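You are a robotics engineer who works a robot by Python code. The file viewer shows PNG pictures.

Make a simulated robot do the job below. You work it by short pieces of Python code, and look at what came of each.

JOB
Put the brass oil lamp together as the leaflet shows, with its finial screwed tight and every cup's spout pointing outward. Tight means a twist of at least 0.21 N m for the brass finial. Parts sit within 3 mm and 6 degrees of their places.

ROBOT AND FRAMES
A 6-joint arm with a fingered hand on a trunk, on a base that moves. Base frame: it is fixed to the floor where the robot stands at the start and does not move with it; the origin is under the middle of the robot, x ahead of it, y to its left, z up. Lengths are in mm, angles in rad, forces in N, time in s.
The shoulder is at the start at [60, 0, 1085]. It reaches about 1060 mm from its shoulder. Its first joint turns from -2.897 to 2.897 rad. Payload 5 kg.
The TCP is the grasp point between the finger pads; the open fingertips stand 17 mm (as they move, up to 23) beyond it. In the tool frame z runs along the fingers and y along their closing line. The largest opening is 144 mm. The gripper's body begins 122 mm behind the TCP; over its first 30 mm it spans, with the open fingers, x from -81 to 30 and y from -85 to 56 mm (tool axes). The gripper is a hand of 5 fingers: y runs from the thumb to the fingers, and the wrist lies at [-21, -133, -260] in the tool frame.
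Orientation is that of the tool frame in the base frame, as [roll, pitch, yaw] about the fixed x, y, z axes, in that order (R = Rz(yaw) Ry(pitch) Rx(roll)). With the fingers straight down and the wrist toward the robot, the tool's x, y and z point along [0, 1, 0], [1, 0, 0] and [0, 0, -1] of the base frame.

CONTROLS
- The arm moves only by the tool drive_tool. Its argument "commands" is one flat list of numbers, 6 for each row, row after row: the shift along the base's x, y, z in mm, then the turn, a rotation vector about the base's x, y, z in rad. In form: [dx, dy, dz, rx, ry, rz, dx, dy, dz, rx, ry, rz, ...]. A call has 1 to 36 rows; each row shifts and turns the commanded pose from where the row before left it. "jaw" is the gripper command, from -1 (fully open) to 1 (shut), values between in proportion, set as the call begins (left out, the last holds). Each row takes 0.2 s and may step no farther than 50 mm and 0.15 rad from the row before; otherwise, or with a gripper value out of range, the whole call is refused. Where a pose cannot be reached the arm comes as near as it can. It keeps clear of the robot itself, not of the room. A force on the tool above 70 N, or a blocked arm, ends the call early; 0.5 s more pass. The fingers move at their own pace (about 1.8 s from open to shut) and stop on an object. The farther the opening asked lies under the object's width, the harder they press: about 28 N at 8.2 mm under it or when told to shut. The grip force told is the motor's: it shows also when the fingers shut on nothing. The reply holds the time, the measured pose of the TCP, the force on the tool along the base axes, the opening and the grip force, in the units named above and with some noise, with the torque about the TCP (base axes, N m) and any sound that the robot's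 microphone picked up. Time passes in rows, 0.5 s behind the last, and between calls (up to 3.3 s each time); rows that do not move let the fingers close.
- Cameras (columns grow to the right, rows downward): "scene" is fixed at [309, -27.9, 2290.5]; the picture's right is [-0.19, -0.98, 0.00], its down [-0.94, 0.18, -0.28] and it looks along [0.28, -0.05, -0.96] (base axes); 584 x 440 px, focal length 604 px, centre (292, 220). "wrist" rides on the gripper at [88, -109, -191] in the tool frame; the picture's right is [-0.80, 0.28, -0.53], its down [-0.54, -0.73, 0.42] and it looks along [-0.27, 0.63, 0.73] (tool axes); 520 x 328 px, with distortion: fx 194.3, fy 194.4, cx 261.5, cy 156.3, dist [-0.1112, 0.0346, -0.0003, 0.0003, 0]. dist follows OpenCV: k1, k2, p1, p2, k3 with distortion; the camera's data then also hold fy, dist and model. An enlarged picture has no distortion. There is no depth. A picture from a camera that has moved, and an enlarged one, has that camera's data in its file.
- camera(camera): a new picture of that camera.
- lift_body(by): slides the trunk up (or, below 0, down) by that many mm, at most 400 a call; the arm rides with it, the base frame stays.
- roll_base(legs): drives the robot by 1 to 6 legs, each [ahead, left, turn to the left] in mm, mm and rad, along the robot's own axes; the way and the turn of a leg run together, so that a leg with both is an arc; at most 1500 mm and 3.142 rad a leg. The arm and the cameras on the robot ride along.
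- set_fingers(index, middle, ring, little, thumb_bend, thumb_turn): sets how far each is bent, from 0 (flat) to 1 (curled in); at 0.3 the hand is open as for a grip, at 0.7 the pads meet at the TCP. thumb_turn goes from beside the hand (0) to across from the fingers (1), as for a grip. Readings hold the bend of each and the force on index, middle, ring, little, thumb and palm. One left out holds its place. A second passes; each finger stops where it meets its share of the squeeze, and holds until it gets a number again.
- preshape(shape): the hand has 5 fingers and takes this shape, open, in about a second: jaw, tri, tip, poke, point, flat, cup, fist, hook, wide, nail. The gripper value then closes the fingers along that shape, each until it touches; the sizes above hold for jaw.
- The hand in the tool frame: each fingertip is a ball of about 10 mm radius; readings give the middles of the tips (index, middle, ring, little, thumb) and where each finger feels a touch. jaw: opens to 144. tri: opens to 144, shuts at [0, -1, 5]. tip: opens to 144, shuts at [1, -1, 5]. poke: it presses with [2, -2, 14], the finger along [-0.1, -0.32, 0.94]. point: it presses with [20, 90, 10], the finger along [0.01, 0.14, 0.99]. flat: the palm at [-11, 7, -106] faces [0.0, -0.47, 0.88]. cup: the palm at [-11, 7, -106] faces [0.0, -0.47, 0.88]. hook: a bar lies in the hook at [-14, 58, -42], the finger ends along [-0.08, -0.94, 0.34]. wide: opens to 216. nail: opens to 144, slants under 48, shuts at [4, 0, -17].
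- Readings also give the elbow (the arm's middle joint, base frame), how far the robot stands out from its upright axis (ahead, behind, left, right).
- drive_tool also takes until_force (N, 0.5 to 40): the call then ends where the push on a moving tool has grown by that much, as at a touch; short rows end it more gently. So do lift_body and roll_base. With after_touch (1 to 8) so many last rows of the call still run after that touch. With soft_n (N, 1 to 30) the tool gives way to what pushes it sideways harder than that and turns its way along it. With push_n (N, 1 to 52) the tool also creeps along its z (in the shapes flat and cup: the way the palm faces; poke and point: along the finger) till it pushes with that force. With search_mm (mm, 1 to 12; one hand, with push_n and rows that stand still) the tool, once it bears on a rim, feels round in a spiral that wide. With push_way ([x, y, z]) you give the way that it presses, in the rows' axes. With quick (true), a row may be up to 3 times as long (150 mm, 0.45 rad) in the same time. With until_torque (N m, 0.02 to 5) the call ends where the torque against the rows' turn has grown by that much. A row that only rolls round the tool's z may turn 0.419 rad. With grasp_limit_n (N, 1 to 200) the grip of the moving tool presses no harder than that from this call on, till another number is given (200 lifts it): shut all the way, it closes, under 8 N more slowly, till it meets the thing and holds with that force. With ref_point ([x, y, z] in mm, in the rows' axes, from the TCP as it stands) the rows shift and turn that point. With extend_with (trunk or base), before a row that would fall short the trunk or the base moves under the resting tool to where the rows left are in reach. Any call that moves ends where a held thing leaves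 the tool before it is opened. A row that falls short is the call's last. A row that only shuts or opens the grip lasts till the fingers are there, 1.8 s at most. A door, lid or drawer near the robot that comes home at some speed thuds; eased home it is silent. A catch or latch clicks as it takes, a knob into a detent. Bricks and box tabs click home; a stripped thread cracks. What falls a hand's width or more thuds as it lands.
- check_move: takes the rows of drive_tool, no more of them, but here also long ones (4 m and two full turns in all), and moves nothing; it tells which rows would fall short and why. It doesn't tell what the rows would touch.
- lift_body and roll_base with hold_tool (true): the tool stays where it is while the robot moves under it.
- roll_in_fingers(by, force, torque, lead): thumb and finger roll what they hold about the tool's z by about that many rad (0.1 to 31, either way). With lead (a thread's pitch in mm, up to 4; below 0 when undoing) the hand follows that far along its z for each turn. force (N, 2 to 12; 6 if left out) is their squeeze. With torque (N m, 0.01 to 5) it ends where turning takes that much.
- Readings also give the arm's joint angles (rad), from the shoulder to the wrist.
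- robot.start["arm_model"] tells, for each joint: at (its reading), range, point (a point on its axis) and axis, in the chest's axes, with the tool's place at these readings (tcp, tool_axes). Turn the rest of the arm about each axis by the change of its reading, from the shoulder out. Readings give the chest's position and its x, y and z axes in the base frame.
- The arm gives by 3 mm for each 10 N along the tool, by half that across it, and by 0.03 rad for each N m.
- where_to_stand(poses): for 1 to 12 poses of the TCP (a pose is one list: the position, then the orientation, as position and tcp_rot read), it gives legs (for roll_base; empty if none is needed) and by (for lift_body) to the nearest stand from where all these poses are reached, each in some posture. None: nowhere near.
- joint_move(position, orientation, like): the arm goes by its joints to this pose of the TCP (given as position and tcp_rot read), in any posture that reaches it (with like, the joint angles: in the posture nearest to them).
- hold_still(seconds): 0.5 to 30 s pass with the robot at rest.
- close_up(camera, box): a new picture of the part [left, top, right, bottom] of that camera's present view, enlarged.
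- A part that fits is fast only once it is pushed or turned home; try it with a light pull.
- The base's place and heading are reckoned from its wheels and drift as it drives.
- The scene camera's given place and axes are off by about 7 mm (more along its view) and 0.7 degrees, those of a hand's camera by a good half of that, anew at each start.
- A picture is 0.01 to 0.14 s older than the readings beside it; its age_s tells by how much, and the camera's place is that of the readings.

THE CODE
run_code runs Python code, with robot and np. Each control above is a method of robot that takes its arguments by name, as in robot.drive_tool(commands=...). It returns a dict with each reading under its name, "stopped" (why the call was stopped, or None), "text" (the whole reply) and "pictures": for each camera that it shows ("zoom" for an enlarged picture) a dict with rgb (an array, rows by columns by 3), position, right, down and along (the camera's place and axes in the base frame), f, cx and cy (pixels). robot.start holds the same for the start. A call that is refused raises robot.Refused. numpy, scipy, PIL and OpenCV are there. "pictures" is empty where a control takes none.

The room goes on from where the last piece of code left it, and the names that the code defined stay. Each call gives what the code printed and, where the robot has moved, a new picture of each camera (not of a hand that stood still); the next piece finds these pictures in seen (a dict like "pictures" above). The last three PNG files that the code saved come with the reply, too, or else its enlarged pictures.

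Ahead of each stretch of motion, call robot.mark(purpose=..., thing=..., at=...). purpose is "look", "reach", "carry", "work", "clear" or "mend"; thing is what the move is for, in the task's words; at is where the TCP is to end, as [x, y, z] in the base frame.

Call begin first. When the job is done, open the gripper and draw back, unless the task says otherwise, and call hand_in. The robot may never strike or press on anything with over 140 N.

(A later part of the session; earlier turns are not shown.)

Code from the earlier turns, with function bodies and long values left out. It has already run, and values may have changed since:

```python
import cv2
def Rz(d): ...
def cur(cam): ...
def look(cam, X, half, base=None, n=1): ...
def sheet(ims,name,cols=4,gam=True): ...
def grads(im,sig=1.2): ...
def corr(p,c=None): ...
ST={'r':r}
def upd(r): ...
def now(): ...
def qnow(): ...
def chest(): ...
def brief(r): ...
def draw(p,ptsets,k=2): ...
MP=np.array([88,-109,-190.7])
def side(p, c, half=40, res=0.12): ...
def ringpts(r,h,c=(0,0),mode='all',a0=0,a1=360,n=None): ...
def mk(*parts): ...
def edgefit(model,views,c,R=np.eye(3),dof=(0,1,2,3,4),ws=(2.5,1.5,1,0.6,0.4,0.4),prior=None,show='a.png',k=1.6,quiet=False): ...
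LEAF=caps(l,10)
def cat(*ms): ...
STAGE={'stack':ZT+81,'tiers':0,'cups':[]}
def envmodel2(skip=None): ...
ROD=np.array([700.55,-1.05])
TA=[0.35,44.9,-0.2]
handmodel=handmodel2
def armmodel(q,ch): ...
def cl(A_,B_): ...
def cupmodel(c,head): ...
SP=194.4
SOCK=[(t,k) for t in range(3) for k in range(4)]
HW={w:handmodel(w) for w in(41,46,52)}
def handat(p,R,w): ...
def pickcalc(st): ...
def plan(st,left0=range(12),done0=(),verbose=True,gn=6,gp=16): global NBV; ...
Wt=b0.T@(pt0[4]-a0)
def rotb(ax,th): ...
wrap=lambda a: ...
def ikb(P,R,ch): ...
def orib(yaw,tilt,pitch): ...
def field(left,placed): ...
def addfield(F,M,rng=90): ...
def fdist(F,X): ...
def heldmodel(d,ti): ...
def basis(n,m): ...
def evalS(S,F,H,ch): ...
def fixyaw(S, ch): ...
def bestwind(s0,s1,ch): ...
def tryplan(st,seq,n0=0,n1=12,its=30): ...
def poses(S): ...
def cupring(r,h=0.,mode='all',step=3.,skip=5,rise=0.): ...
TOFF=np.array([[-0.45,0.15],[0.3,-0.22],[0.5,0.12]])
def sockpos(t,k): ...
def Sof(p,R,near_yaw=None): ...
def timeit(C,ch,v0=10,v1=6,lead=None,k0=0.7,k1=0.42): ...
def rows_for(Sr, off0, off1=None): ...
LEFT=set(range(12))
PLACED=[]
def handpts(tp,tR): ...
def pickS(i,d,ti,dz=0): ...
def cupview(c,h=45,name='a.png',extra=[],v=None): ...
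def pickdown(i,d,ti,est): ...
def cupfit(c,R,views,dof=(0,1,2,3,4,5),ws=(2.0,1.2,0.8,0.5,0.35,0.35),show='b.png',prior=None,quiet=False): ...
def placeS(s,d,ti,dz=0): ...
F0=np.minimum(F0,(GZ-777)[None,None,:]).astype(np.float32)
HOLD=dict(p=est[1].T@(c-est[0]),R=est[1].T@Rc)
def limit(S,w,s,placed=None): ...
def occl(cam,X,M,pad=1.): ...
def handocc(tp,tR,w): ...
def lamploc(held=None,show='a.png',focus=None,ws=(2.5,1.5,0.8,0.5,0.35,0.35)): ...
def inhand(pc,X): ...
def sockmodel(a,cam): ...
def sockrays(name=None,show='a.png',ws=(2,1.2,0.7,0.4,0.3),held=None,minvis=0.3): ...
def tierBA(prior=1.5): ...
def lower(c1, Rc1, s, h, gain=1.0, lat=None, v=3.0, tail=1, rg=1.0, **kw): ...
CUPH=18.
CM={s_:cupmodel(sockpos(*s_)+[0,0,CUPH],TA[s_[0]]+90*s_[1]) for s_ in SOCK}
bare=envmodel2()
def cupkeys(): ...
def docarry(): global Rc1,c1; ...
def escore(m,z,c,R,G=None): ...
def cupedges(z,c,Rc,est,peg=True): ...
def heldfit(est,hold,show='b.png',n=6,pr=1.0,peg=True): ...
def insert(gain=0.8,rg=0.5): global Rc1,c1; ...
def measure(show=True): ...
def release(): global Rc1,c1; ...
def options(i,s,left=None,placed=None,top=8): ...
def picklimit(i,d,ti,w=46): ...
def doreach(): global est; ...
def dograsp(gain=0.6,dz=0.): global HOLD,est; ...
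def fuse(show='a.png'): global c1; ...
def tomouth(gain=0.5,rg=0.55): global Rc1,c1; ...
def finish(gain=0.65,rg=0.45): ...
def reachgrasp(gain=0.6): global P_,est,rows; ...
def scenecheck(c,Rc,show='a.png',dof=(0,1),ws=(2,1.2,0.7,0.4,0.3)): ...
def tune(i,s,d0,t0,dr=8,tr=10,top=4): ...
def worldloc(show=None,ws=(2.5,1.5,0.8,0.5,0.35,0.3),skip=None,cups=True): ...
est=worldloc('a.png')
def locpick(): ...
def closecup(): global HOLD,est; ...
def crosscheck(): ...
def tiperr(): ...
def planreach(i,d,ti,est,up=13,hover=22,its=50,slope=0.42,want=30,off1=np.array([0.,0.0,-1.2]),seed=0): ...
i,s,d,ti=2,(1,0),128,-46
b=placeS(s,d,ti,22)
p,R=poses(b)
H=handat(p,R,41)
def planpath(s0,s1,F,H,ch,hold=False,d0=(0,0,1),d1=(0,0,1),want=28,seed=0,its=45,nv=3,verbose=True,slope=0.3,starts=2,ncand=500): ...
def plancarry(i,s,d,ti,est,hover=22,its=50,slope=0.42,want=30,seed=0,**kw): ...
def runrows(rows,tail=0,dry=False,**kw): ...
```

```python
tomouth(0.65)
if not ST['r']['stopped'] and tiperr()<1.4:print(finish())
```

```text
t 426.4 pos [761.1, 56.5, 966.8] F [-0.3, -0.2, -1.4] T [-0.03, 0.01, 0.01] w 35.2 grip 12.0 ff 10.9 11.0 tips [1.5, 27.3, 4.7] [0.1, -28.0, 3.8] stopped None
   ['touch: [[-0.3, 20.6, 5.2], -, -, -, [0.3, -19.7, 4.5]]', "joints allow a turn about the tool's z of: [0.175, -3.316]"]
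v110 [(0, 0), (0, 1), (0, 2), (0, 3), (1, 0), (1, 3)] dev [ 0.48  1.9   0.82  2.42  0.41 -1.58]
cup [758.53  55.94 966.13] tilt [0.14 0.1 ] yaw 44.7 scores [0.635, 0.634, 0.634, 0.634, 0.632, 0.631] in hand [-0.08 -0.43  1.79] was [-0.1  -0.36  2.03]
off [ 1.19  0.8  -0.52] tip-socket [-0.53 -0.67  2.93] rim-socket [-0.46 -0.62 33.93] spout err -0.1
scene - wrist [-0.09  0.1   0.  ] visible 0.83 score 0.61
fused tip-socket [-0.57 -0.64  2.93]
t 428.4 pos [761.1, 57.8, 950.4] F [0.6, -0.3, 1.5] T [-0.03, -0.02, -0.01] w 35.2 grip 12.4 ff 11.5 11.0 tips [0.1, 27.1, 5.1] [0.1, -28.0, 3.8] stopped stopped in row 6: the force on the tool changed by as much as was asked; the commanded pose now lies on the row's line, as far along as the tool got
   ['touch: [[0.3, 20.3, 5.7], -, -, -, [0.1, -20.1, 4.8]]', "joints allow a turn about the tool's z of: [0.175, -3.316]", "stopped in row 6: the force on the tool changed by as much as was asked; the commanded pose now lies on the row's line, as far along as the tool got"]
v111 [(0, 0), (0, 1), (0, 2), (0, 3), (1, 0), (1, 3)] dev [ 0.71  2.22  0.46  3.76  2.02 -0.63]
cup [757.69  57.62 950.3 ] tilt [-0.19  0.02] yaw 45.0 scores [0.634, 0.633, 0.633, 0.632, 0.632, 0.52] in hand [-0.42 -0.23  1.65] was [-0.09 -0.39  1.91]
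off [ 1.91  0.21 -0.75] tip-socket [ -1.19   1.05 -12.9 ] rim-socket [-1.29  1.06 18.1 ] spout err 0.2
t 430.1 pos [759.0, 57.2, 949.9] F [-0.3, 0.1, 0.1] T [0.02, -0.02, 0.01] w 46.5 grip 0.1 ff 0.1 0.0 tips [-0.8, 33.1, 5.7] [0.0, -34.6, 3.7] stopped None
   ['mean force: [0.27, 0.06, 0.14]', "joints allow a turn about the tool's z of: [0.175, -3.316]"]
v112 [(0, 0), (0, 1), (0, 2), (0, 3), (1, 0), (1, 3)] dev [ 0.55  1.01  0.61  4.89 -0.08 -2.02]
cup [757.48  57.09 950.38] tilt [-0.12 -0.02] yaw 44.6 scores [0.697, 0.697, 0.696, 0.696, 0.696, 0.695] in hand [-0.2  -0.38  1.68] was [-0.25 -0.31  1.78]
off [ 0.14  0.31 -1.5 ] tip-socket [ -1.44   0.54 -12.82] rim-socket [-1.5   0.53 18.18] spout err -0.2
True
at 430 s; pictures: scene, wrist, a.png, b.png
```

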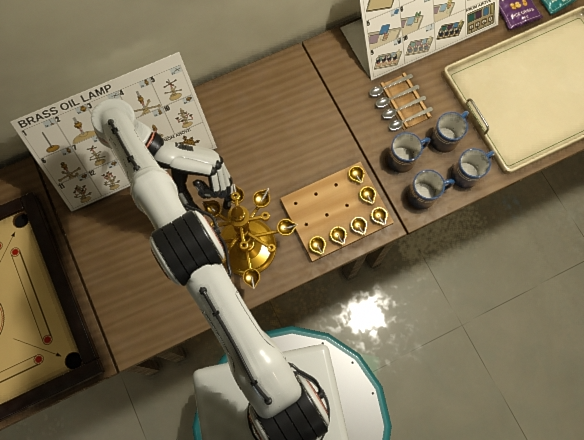

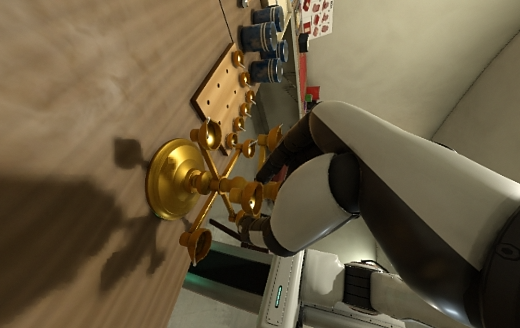

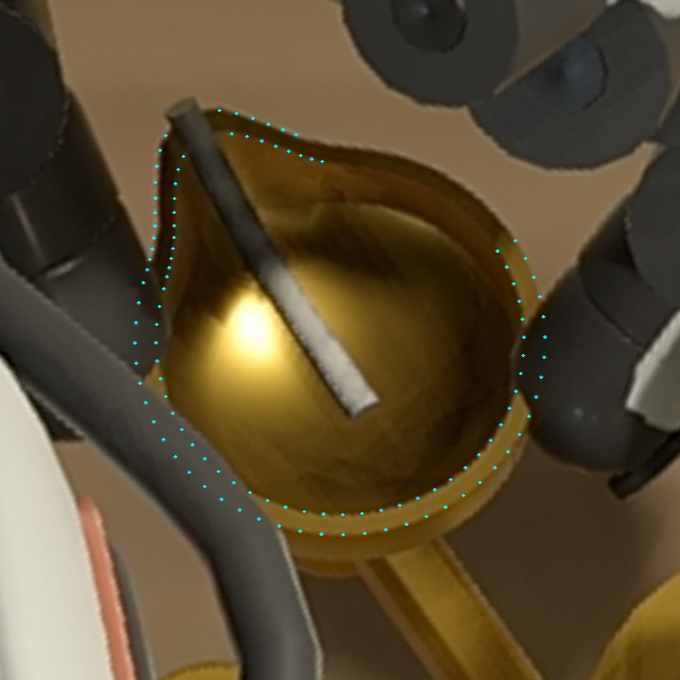

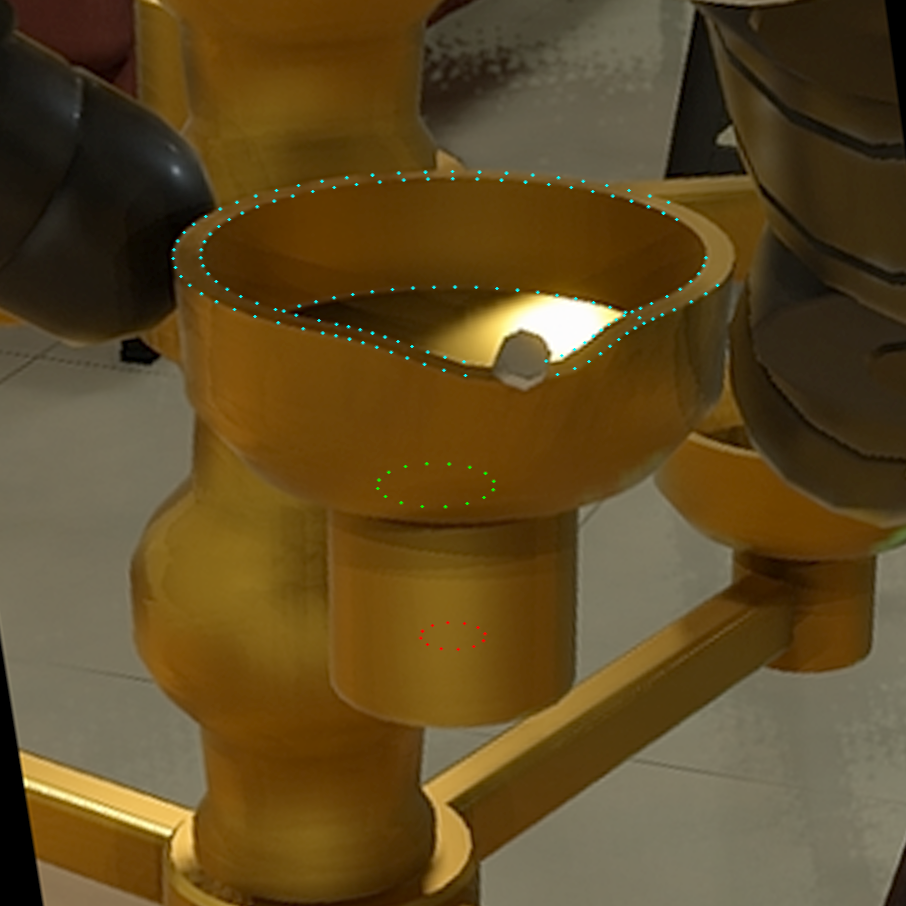

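```python
TA[1]+=0.7
def refresh():
    global CM,bare,F0
    CM={s_:cupmodel(sockpos(*s_)+[0,0,CUPH],TA[s_[0]]+90*s_[1]) for s_ in SOCK};STAGE['cups']=[];bare=envmodel2()
refresh()
N=6;i,s=3,(1,1);d,ti=tune(i,s,-90,10,dr=8,tr=8)
rows,P_=planreach(i,d,ti,ST['est']);print(np.round(ST['Sr'][::2]))
```

```text
3 (1, 1) [(1.263, -88, 10, 22.1, 24.3, 16.8, 0.39, 0.41), (1.19, -86, 13, 19.5, 23.9, 16.8, 0.35, 0.34), (1.189, -90, 10, 22.5, 24.8, 15.7, 0.36, 0.42), (1.155, -88, 13, 19.8, 24.0, 18.3, 0.33, 0.35)]
J 18.4 rows 14.8 viol 0.5 minmarg 0.38 zmax 990
clear [2, 3, 9, 17, 32, 30, 32, 35, 35, 34, 35, 35, 35, 35, 35, 35, 28, 22, 19, 17, 13] margin 0.38 dq 0.17
20 rows every row is in reach
[[ 755.   57.  948.  -83.  -46.]
 [ 756.   57.  964.  -83.  -46.]
 [ 798.   65.  990.  -81.  -39.]
 [ 823.   12.  972.  -82.  -30.]
 [ 828.  -58.  941.  -85.  -22.]
 [ 825. -125.  911.  -87.  -13.]
 [ 820. -189.  883.  -87.   -4.]
 [ 821. -258.  856.  -84.    5.]
 [ 828. -306.  835.  -79.    9.]
 [ 831. -321.  822.  -78.   10.]
 [ 831. -323.  814.  -78.   10.]]
at 430 s; pictures: scene, wrist
```

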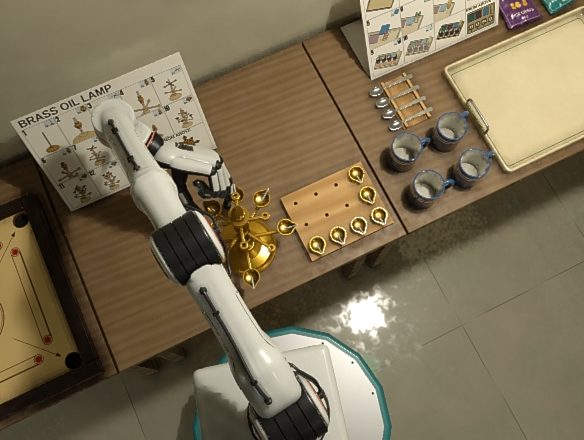

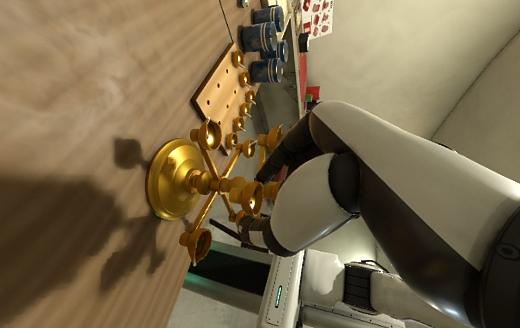

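```python
def survey(show='a.png',update=True,which=None):
    pS=corr(cur('scene'));cam=pS['position'];tp,tR=now();H=handmodel(ST['r']['width']);rob=cat((tp+H[0]@tR.T,H[1]),armmodel(qnow(),chest()));ims=[];ang={0:[],1:[],2:[]};out={}
    for a in SOCK:
        env=envmodel2(a);k_=env[0][:,0]<880;oc=cat(rob,(env[0][k_],env[1][k_]),*[CM[b] for b in PLACED if b!=a]);hd=TA[a[0]]+90*a[1]
        if a in PLACED:c=sockpos(*a)+[0,0,CUPH];m=mk(cupring(20.5),cupring(18.4));dof=(0,1,5);h=32
        else:c=sockpos(*a);m=mk(ringpts(4.4,0,n=40),ringpts(9.45,0,n=60));dof=(0,1);h=14
        vis=~occl(cam,c+m[0]@Rz(hd).T,oc,-1)
        if vis.mean()<0.4:continue
        m=tuple(x[vis] for x in m);zs=corr(look('scene',c,h+4,pS,5));G=grads(zs['rgb'],1.0)
        c0=max(((escore(m,zs,c+[u,v,0],Rz(hd),G),u,v) for u in np.arange(-2.4,2.5,0.4) for v in np.arange(-2.4,2.5,0.4)))
        c2,R2=edgefit(m,[zs],c+[c0[1],c0[2],0],Rz(hd),dof=dof,ws=(0.9,0.7,0.5,0.4,0.3,0.3),prior=[3]*3+[.2]*3,show=None,quiet=True);sc=escore(m,zs,c2,R2,G)
        dd=c2[:2]-ROD-TOFF[a[0]];an=(np.degrees(np.arctan2(dd[1],dd[0]))-90*a[1]+90)%360-90;sp=(np.degrees(np.arctan2(R2[1,0],R2[0,0]))-90*a[1]+90)%360-90
        print(a,'cup ' if a in PLACED else 'hole','d',(c2-c)[:2],'ang %.2f r %.1f'%(an,np.linalg.norm(dd)),('spout %.1f'%sp if a in PLACED else ''),'vis %.2f sc %.2f'%(vis.mean(),sc));out[a]=(c2,R2,sc)
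        if sc>0.45:ang[a[0]].append((an,1 if a in PLACED else 5))
        sv=side(zs,c2,h,h/150);im=draw(sv,[[0,0,0],(c2+m[0]@R2.T)[::3]],1);cv2.putText(im,str(a),(2,14),0,0.5,(255,255,255),1);ims.append(im)
    if update:
        for t in range(3):
            if ang[t]:a_=np.array(ang[t]);TA[t]=float(np.average(a_[:,0],weights=a_[:,1]))
        refresh();print('TA',np.round(TA,2))
    if show:sheet(ims,show,6)
    return out
doreach();survey()
est=locpick();print('S-pick',Sof(*est,SP-d)-pickS(i,d,ti))
```

```text
t 435.3 pos [833.0, -323.2, 817.2] F [-0.4, -0.6, -0.2] T [0.02, 0.01, 0.01] w 46.8 grip 0.0 ff 0.1 0.0 tips [-0.8, 33.1, 5.7] [0.0, -34.6, 3.7] stopped None
   ["joints allow a turn about the tool's z of: [2.967, -0.524]"]
arrival err [ 2.79  0.54 -0.24]
(0, 0) cup  d [-0.01 -1.  ] ang -0.15 r 105.0 spout 1.6 vis 0.92 sc 0.76
(0, 1) cup  d [ 0.01 -0.3 ] ang 0.39 r 104.7 spout -0.1 vis 1.00 sc 0.76
(0, 2) cup  d [0.56 0.41] ang 0.18 r 104.4 spout 1.1 vis 1.00 sc 0.71
(1, 0) cup  d [-0.52 -0.39] ang 45.62 r 81.4 spout 44.3 vis 1.00 sc 0.76
(1, 1) hole d [-0.16 -0.07] ang 45.67 r 82.1  vis 1.00 sc 0.77
(1, 2) hole d [-0.06 -0.03] ang 45.53 r 82.1  vis 0.94 sc 0.69
(1, 3) cup  d [-0.08 -0.63] ang 45.20 r 82.4 spout 45.8 vis 1.00 sc 0.77
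(2, 0) hole d [-0.07  0.16] ang -0.52 r 57.9  vis 1.00 sc 0.68
(2, 1) hole d [-0.19  0.09] ang -0.50 r 58.1  vis 1.00 sc 0.75
(2, 2) hole d [-0.03 -0.02] ang -0.66 r 58.0  vis 1.00 sc 0.75
(2, 3) hole d [0.17 0.06] ang -0.51 r 57.9  vis 1.00 sc 0.76
TA [ 0.14 45.57 -0.55]
v113 hole1:0.69 hole2:0.69 hole6:0.76 cup10:0.76 cup11:0.77 dev [ 0.6   0.39  0.49  2.25  0.55 -1.4 ]
S-pick [ 1.89 -1.29 21.53  0.19 -0.1 ]
at 435 s; pictures: scene, wrist, a.png
```

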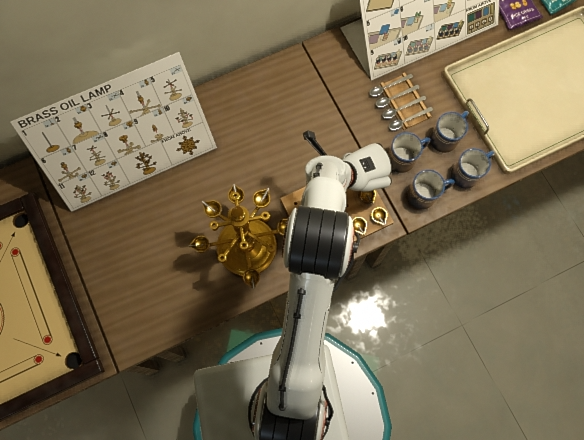

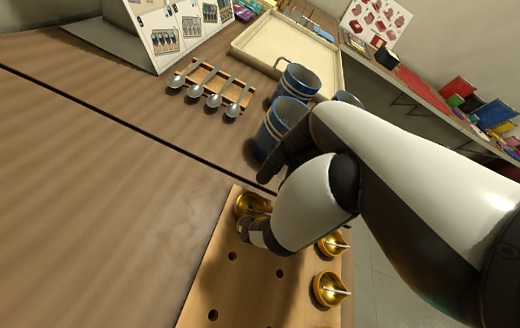

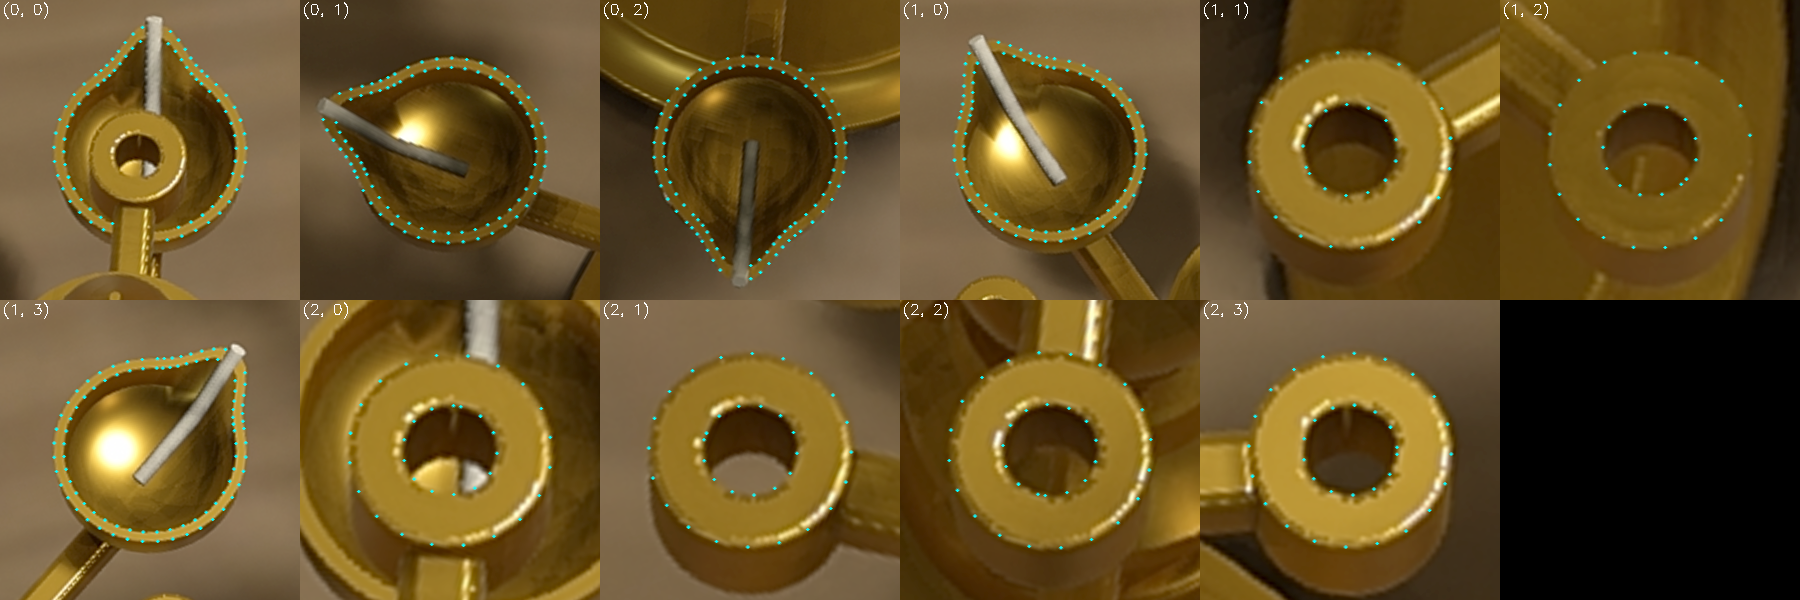

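```python
TA[0]=0.25;refresh()
if dograsp(0.6,dz=-0.4):rows,P_=plancarry(i,s,d,ti,est,nv=4,its=60,starts=3);print(ST['ok']);print(np.round(ST['Sr'][::2]))
```

```text
t 436.9 pos [830.9, -322.2, 795.4] F [-0.3, 0.4, 0.7] T [-0.03, 0.01, -0.01] w 46.8 grip 0.1 ff 0.1 0.0 tips [-0.8, 33.1, 5.7] [0.0, -34.6, 3.7] stopped None
   ["joints allow a turn about the tool's z of: [2.967, -0.349]"]
   err [-0.96  0.23  0.13] [ 3.93 -1.43 -3.62] q [ 0.36  0.76  1.92 -1.86  0.54  2.53]
v114 hole1:0.70 hole2:0.63 hole6:0.76 cup10:0.76 cup11:0.77 dev [ 0.11 -1.34 -0.41 -0.76  0.73  0.24]
at [-1.1   0.46 -0.62 -0.15  0.2 ]
t 438.9 pos [831.0, -322.2, 795.4] F [0.3, 0.0, -0.7] T [0.0, 0.0, 0.0] w 35.8 grip 12.3 ff 11.1 11.3 tips [0.1, 25.5, 4.7] [-0.7, -28.1, 3.8] stopped None
   ['mean force: [0.17, -0.04, 0.08]', 'touch: [[0.3, 19.7, 5.6], -, -, -, [-0.2, -19.9, 3.9]]', "joints allow a turn about the tool's z of: [2.967, -0.349]"]
v115 hole1:0.70 hole2:0.64 hole6:0.76 cup10:0.76 cup11:0.77 dev [ 0.18 -1.31 -0.37 -0.53  0.76  0.62]
cup [ 831.05 -323.17  794.5 ] tilt [0.11 0.38] yaw -166.6 scores [0.559, 0.557, 0.557, 0.555, 0.554, 0.551] in hand [1.58 0.21 1.92] was [1.74 0.52 1.8 ]
moved [-0.2   0.27 -0.15]
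J 19.1 rows 14.9 viol 0.0 minmarg 0.30 zmax 1052
clear [-14, -10, -2, 13, 35, 35, 35, 35, 35, 35, 35, 32, 34, 33, 31, 31, 30, 27, 24, 15, 8, 4] margin 0.30 dq 0.14
21 rows every row is in reach
True
[[ 830. -323.  791.  282.   10.]
 [ 830. -323.  803.  282.   10.]
 [ 809. -302.  841.  278.   10.]
 [ 761. -252.  894.  268.   10.]
 [ 719. -205.  952.  258.   10.]
 [ 680. -154. 1005.  249.   10.]
 [ 638.  -90. 1042.  241.   10.]
 [ 607.   -9. 1051.  234.   10.]
 [ 618.   51. 1018.  228.   10.]
 [ 636.   58.  989.  225.   10.]
 [ 642.   57.  973.  224.   10.]]
at 439 s; pictures: scene, wrist, b.png
```

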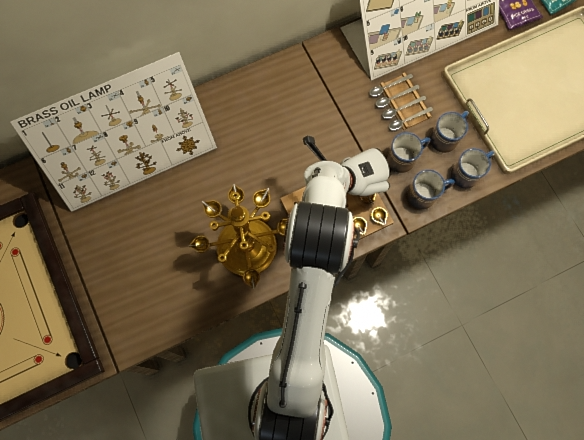

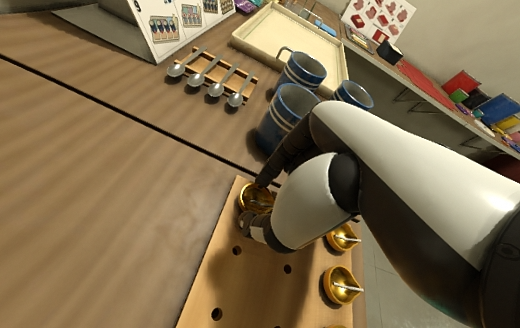

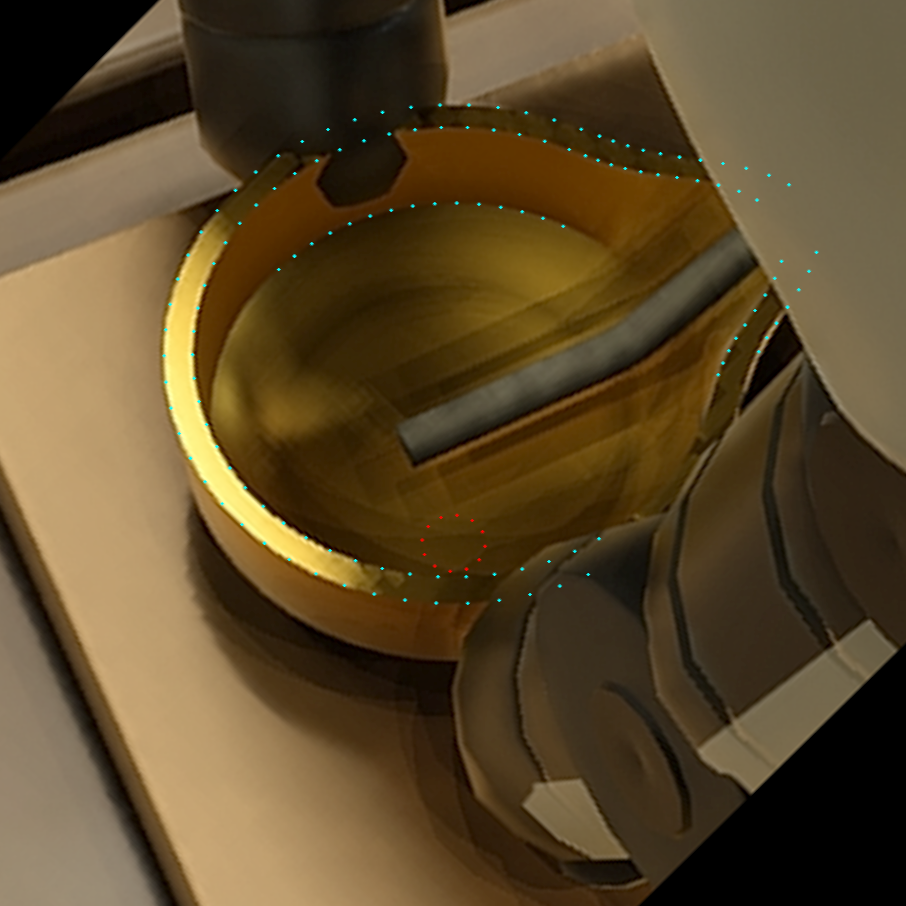

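```python
docarry();fuse('c.png');crosscheck()
```

```text
t 444.4 pos [642.7, 58.3, 973.0] F [-0.3, -0.1, -0.7] T [-0.01, 0.0, -0.02] w 35.8 grip 12.6 ff 10.9 11.0 tips [0.1, 25.5, 4.7] [-0.7, -28.1, 3.8] stopped None
   ['mean force: [-0.03, 0.09, -0.4]', 'touch: [[0.6, 19.6, 5.3], -, -, -, [-0.6, -19.8, 4.4]]', "joints allow a turn about the tool's z of: [0.873, -1.571]"]
arrival err [-0.31 -0.5  -0.11] [ 217.6  -25.9 1165.8]
v116 [(2, 0), (2, 1), (2, 2), (2, 3)] dev [ 0.8   0.69  1.07  1.48  1.85 -0.78]
cup [642.62  57.3  971.41] tilt [0.99 0.34] yaw 136.0 scores [0.594, 0.593, 0.593, 0.592, 0.592, 0.591] in hand [1.81 0.37 2.15] was [1.58 0.21 1.92]
off [ 1.3  -0.83 -0.19] tip-socket [-0.21  0.98  8.21] rim-socket [ 0.32  1.16 39.21] spout err 0.4
scene: hidden
v117 hole0:0.64 hole1:0.57 hole2:0.77 hole3:0.77 hole4:0.77 hole5:0.77 hole6:0.77 cup7:0.76 cup9:0.74 cup10:0.77 cup11:0.76 (2, 0):0.62 (2, 1):0.61 (2, 2):0.63 (2, 3):0.66 dev [ 0.72  0.85  1.01  2.2   2.18 -0.67]
world - lamp tool estimate [0.02 0.   0.02]
at 444 s; pictures: scene, wrist, a.png, b.png
```

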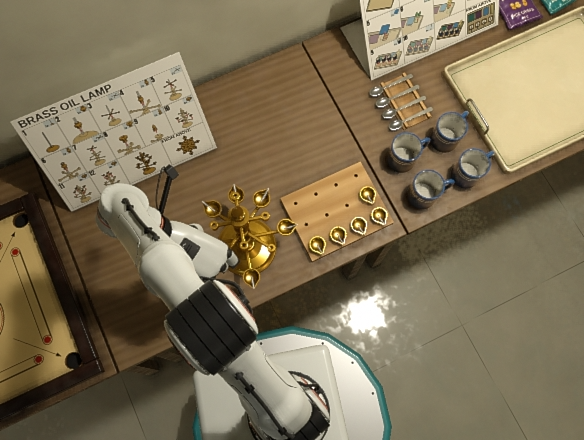

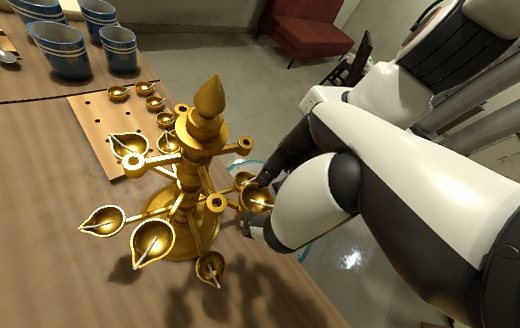

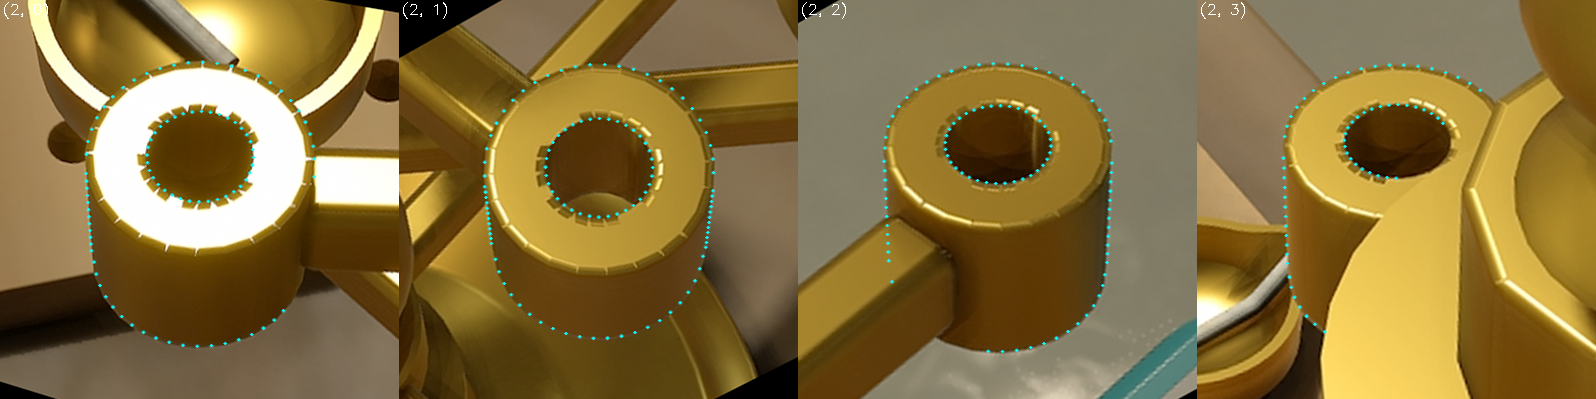

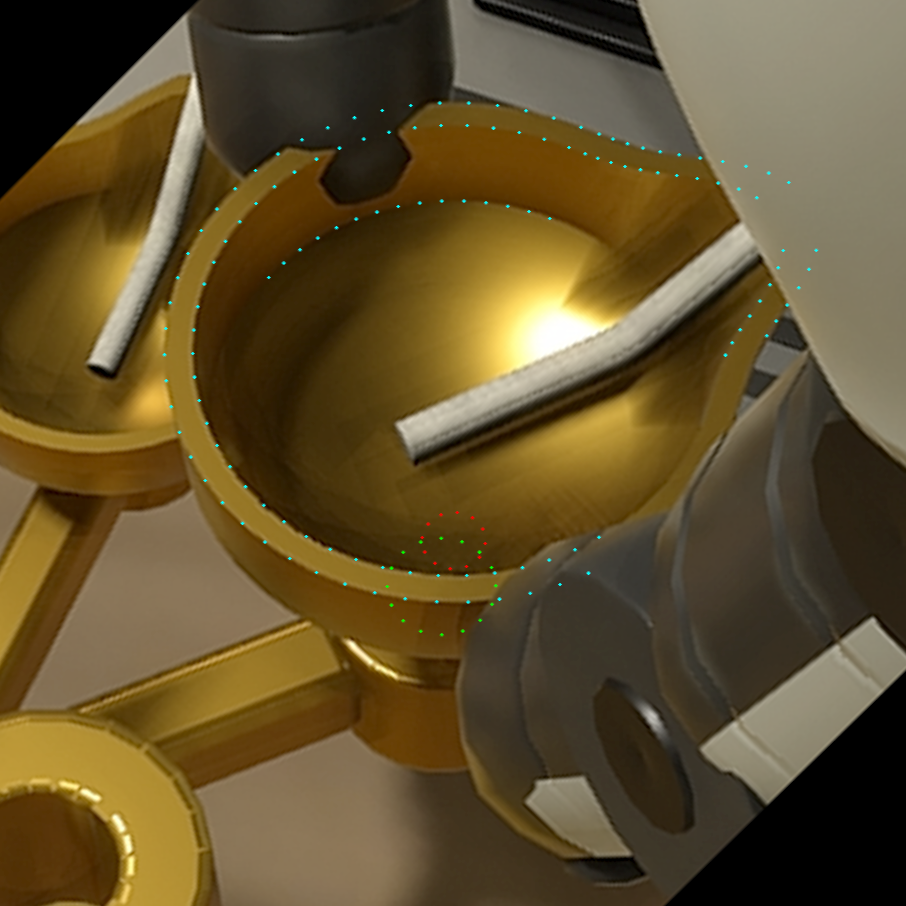

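```python
tomouth(0.55)
z=ST['z'];sv=side(z,sockpos(*s)-[0,0,4],24,0.06);X=sockpos(*s)
sheet([draw(sv,[X+ringpts(9.45,0,n=40)[0],X+ringpts(9.4,-16,n=40)[0]],1)],'c.png')
```

```text
t 445.3 pos [643.2, 58.7, 967.7] F [-0.2, -0.4, -0.3] T [-0.01, 0.01, 0.02] w 35.8 grip 11.8 ff 11.1 10.9 tips [0.1, 25.5, 4.7] [-0.7, -28.1, 3.8] stopped None
   ['touch: [[-0.2, 20.2, 5.1], -, -, -, [-0.3, -19.6, 4.3]]', "joints allow a turn about the tool's z of: [0.873, -1.571]"]
v118 [(2, 0), (2, 1), (2, 2), (2, 3)] dev [ 0.97 -0.22  1.71 -0.55 -0.03 -1.24]
cup [642.74  56.12 966.75] tilt [0.41 0.15] yaw 135.9 scores [0.592, 0.592, 0.592, 0.592, 0.591, 0.591] in hand [1.81 0.34 2.15] was [1.7  0.29 2.03]
off [ 1.69  0.77 -0.84] tip-socket [ 0.23 -0.1   3.55] rim-socket [ 0.45 -0.02 34.55] spout err 0.4
scene: hidden
at 445 s; pictures: scene, wrist, b.png, c.png
```

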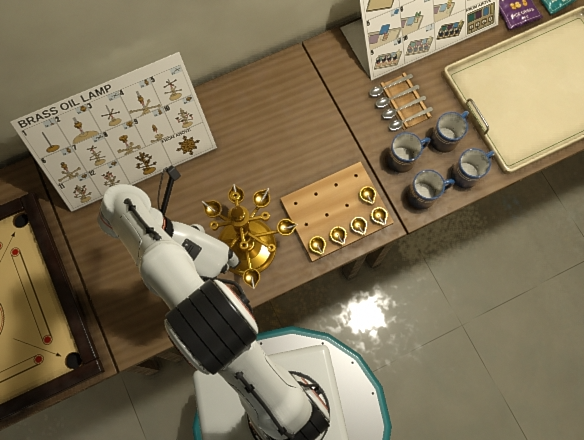

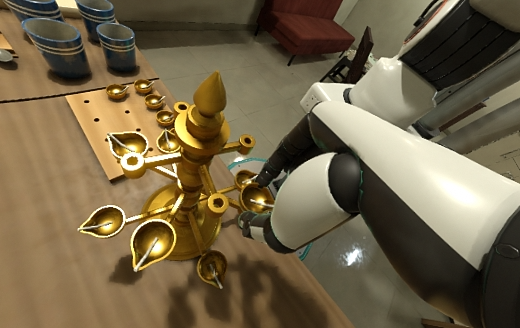

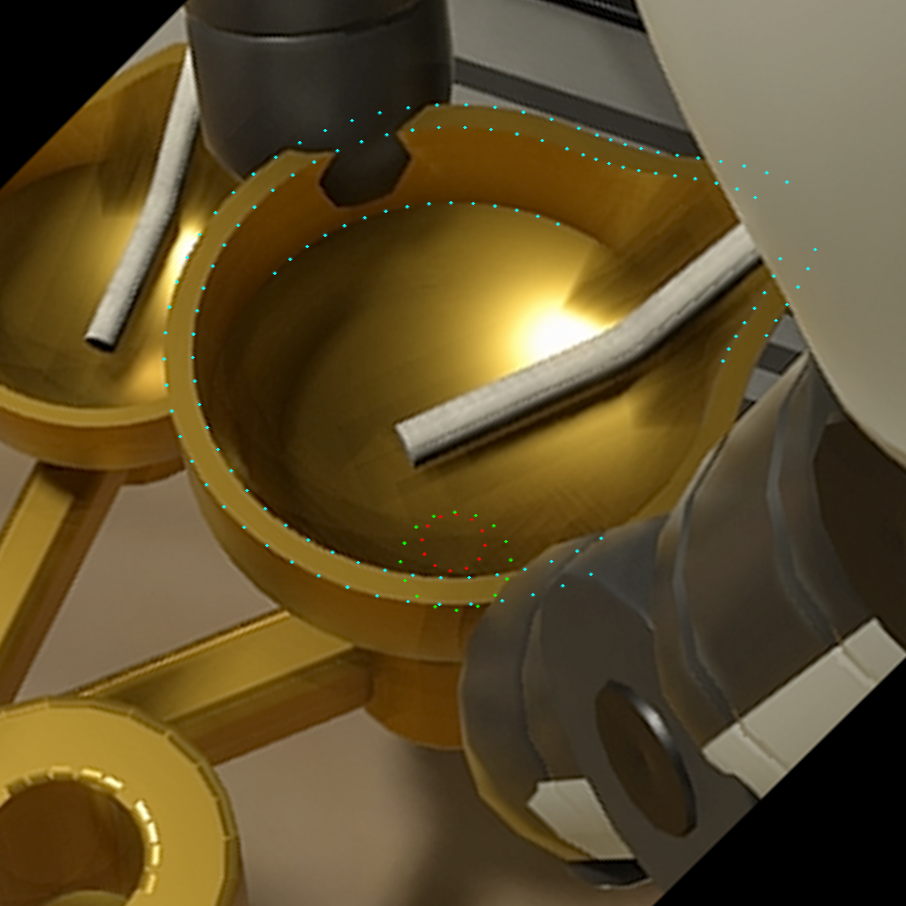

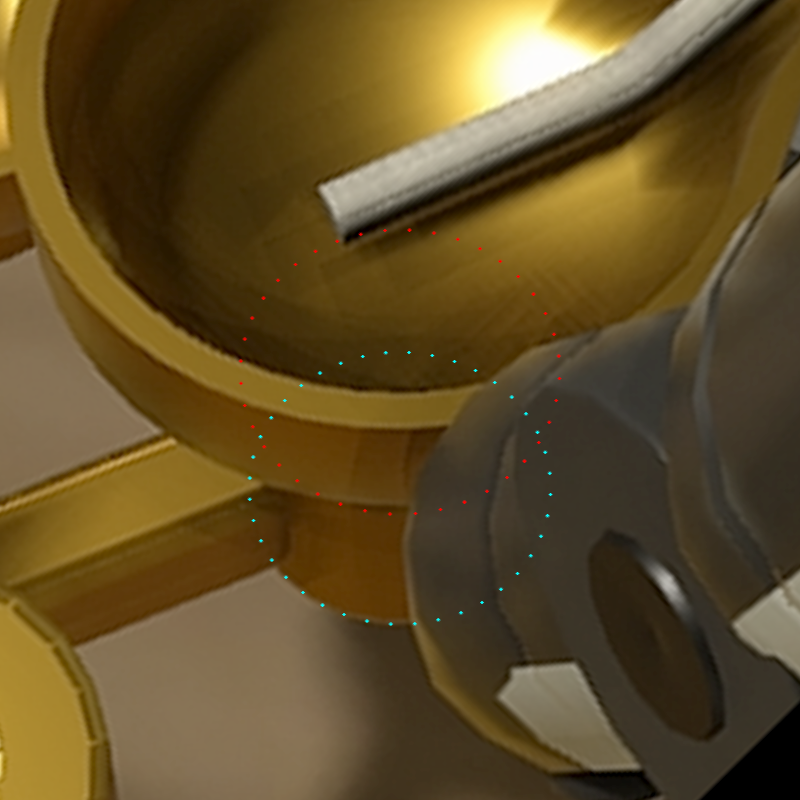

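```python
if finish():
    N=7;i,s=7,(1,2);d,ti=tune(i,s,88,-40)
    rows,P_=planreach(i,d,ti,ST['est']);print(ST['ok'],np.round(ST['Sr'][::3]))
```

```text
t 446.8 pos [643.3, 58.2, 951.0] F [-0.5, 1.3, 1.6] T [0.02, -0.02, -0.01] w 35.8 grip 12.2 ff 11.3 11.0 tips [0.1, 25.5, 4.7] [-0.7, -28.1, 3.8] stopped None
   ['touch: [[-0.2, 19.8, 4.9], -, -, -, [-0.4, -19.7, 4.3]]', "joints allow a turn about the tool's z of: [0.698, -1.571]"]
v119 [(2, 0), (2, 1), (2, 2), (2, 3)] dev [ 1.18 -0.41 -0.2   2.82 -0.92  0.3 ]
cup [642.98  55.43 949.67] tilt [ 1.5  -0.82] yaw 135.5 scores [0.607, 0.607, 0.607, 0.607, 0.607, 0.607] in hand [1.83 0.41 2.26] was [1.75 0.32 2.09]
off [ 1.52  0.88 -0.57] tip-socket [ -0.13  -0.26 -13.51] rim-socket [ 0.69 -0.71 17.47] spout err -0.0
t 448.5 pos [643.8, 58.2, 950.5] F [-0.5, 0.7, 0.2] T [0.0, 0.0, 0.0] w 44.1 grip 0.0 ff 0.1 0.0 tips [-0.4, 32.9, 5.8] [-1.1, -33.7, 4.9] stopped None
   ['mean force: [-0.31, 0.23, 0.33]', "joints allow a turn about the tool's z of: [0.698, -1.571]"]
v120 [(2, 0), (2, 1), (2, 2), (2, 3)] dev [ 1.04 -0.12  0.29  1.72 -0.78  0.4 ]
cup [642.51  55.82 948.93] tilt [0.49 0.58] yaw 136.5 scores [0.646, 0.645, 0.645, 0.645, 0.645, 0.643] in hand [1.16 0.99 1.6 ] was [1.79 0.36 2.18]
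off [1.55 0.64 0.21] tip-socket [ -0.05  -0.63 -14.26] rim-socket [ 0.22 -0.31 16.73] spout err 1.0
7 (1, 2) [(1.34, 92, -40, 15.0, 25.3, 22.3, 0.63, 0.39), (1.336, 92, -37, 17.1, 25.3, 19.4, 0.56, 0.4), (1.335, 92, -43, 12.9, 25.4, 25.2, 0.71, 0.38), (1.327, 94, -37, 18.1, 27.1, 18.9, 0.54, 0.38)]
J 23.9 rows 19.7 viol 0.2 minmarg 0.43 zmax 1030
clear [2, 2, 8, 17, 35, 34, 31, 31, 32, 35, 35, 35, 35, 35, 35, 35, 35, 35, 35, 35, 34, 25, 19, 16, 13] margin 0.40 dq 0.12
24 rows every row is in reach
True [[ 643.   57.  945. -136.   10.]
 [ 632.   53.  980. -138.    9.]
 [ 570.    7. 1030. -158.    1.]
 [ 590.  -68. 1008. -180.   -5.]
 [ 639. -136.  960. -201.  -13.]
 [ 690. -204.  913. -222.  -22.]
 [ 737. -279.  870. -243.  -32.]
 [ 765. -330.  834. -256.  -39.]
 [ 769. -339.  814. -258.  -40.]]
at 448 s; pictures: scene, wrist, b.png
```

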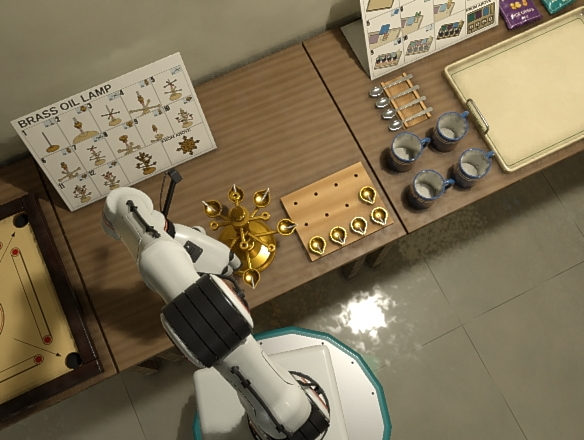

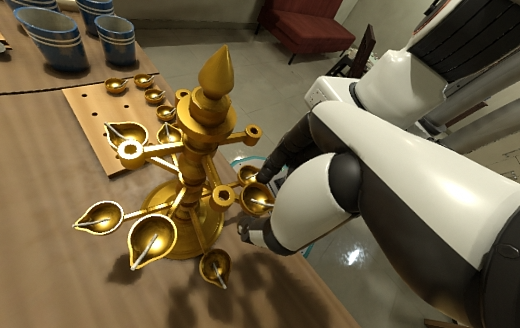

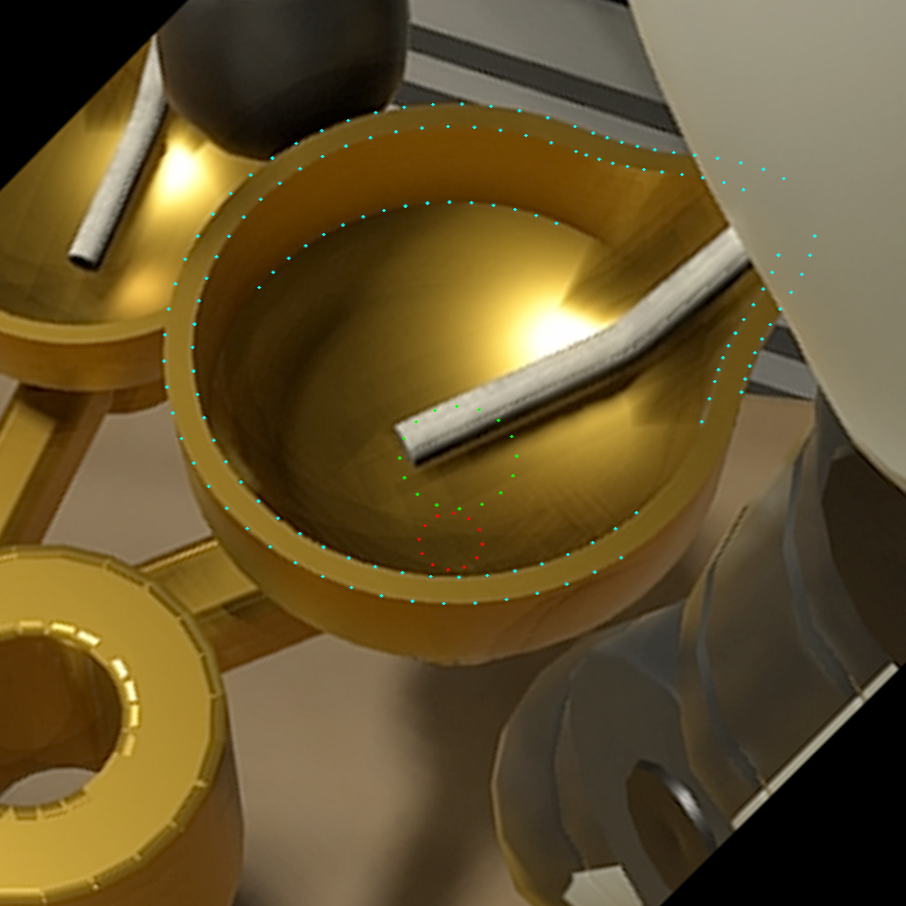

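```python
def reachgrasp(gain=0.6,dz=-0.4,**kw):
    global est,rows,P_
    doreach();ST['ok']=False
    if ST['r']['stopped']:return False
    t0_=TA[0];survey('a.png');TA[0]=t0_;refresh()
    est=locpick();e=Sof(*est,SP-d)-pickS(i,d,ti);print('off',now()[0]-est[0],'S-pick',e)
    if np.abs(e[:2]).max()>4.5 or abs(e[2]-22)>4.5:return False
    if dograsp(gain,dz):rows,P_=plancarry(i,s,d,ti,est,nv=4,its=55,starts=3);print(ST['ok'],np.round(ST['Sr'][::3]));return True
reachgrasp()
```

```text
t 454.6 pos [764.9, -340.4, 814.6] F [0.4, 0.1, -0.3] T [-0.01, -0.02, -0.02] w 44.0 grip 0.0 ff 0.0 0.0 tips [-0.4, 32.9, 5.8] [0.1, -33.4, 5.1] stopped None
   ["joints allow a turn about the tool's z of: [1.745, -2.094]"]
arrival err [-1.3  -0.47 -1.89]
(0, 0) cup  d [ 0.01 -0.75] ang -0.16 r 105.0 spout 1.5 vis 0.92 sc 0.77
(0, 1) cup  d [-0.27 -0.29] ang 0.40 r 104.7 spout -0.3 vis 1.00 sc 0.76
(0, 2) cup  d [0.63 0.15] ang 0.17 r 104.4 spout 1.4 vis 1.00 sc 0.75
(0, 3) cup  d [-0.08  0.53] ang 0.21 r 104.5 spout 0.7 vis 1.00 sc 0.77
(1, 0) cup  d [-0.22 -0.66] ang 45.36 r 81.4 spout 44.1 vis 1.00 sc 0.76
(1, 1) cup  d [0.88 0.1 ] ang 45.09 r 81.4 spout 45.9 vis 1.00 sc 0.76
(1, 2) hole d [-0.41  0.27] ang 45.24 r 82.1  vis 1.00 sc 0.74
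(1, 3) cup  d [-0.22 -0.92] ang 45.00 r 82.5 spout 45.5 vis 1.00 sc 0.77
(2, 0) hole d [-0.01  0.01] ang -0.54 r 58.0  vis 1.00 sc 0.69
(2, 1) hole d [-0.03  0.08] ang -0.52 r 58.1  vis 1.00 sc 0.76
(2, 2) hole d [-0.01  0.1 ] ang -0.64 r 58.0  vis 1.00 sc 0.72
(2, 3) hole d [0.1  0.05] ang -0.45 r 57.9  vis 1.00 sc 0.74
TA [ 0.15 45.2  -0.54]
v121 hole4:0.77 hole5:0.77 hole6:0.77 cup7:0.69 cup8:0.62 cup9:0.63 cup10:0.70 cup11:0.71 (0, 2):0.45 (0, 3):0.52 (1, 0):0.64 (1, 1):0.74 (1, 2):0.52 (2, 0):0.57 (2, 2):0.50 (2, 3):0.44 dev [ 1.29  0.76 -0.23  1.11  0.25 -1.63]
off [-0.27  0.6  -1.63] S-pick [-1.03 -1.07 20.54 -0.14  0.05]
t 456.2 pos [766.0, -339.7, 793.2] F [-0.1, -0.2, 0.2] T [0.01, 0.02, -0.01] w 44.0 grip 0.0 ff 0.0 0.0 tips [-0.4, 32.9, 5.8] [0.1, -33.4, 5.1] stopped None
   ["joints allow a turn about the tool's z of: [1.745, -2.094]"]
   err [ 0.48  0.06 -0.45] [ 3.36  1.36 -2.39] q [0.91 1.05 1.44 0.41 1.55 2.37]
v122 hole4:0.77 hole5:0.77 cup8:0.60 cup9:0.64 cup10:0.70 cup11:0.65 (0, 2):0.49 (0, 3):0.51 (1, 0):0.61 (1, 1):0.68 (1, 2):0.49 (2, 0):0.59 (2, 2):0.51 (2, 3):0.47 dev [ 0.25  0.29 -0.78 -0.86  0.59  0.19]
at [-0.14  0.08 -0.55 -0.11  0.08]
t 458.4 pos [766.2, -339.8, 793.2] F [-0.2, -0.3, -0.1] T [0.01, 0.02, 0.02] w 35.0 grip 11.9 ff 11.3 11.7 tips [-0.2, 28.2, 6.1] [-0.7, -27.4, 4.1] stopped None
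   ['mean force: [0.0, -0.45, 0.1]', 'touch: [[-0.1, 20.1, 5.3], -, -, -, [0.7, -18.0, 3.7]]', "joints allow a turn about the tool's z of: [1.745, -2.094]"]
v123 hole4:0.77 hole5:0.77 cup8:0.62 cup9:0.64 cup10:0.70 cup11:0.65 (0, 2):0.50 (0, 3):0.54 (1, 0):0.61 (1, 1):0.69 (1, 2):0.50 (2, 0):0.59 (2, 2):0.51 (2, 3):0.50 dev [ 0.2   0.12 -0.37 -0.88  0.35 -0.21]
cup [ 768.42 -338.36  794.74] tilt [-0.1   0.13] yaw -166.0 scores [0.659, 0.658, 0.658, 0.658, 0.574, 0.571] in hand [-1.66  0.82  1.71] was [-2.1  -0.34  2.15]
moved [-0.86  0.99  0.09]
J 10.8 rows 8.3 viol 0.1 minmarg 0.38 zmax 976
clear [-14, -10, -1, 15, 35, 35, 35, 35, 35, 35, 29, 26, 17, 12, 8, 3] margin 0.38 dq 0.10
15 rows every row is in reach
True [[ 769. -339.  791.  102.  -40.]
 [ 767. -335.  820.  103.  -40.]
 [ 720. -242.  890.  116.  -40.]
 [ 669. -139.  957.  128.  -40.]
 [ 648.  -77.  976.  132.  -40.]
 [ 644.  -60.  968.  133.  -40.]]
at 458 s; pictures: scene, wrist, a.png, b.png
```

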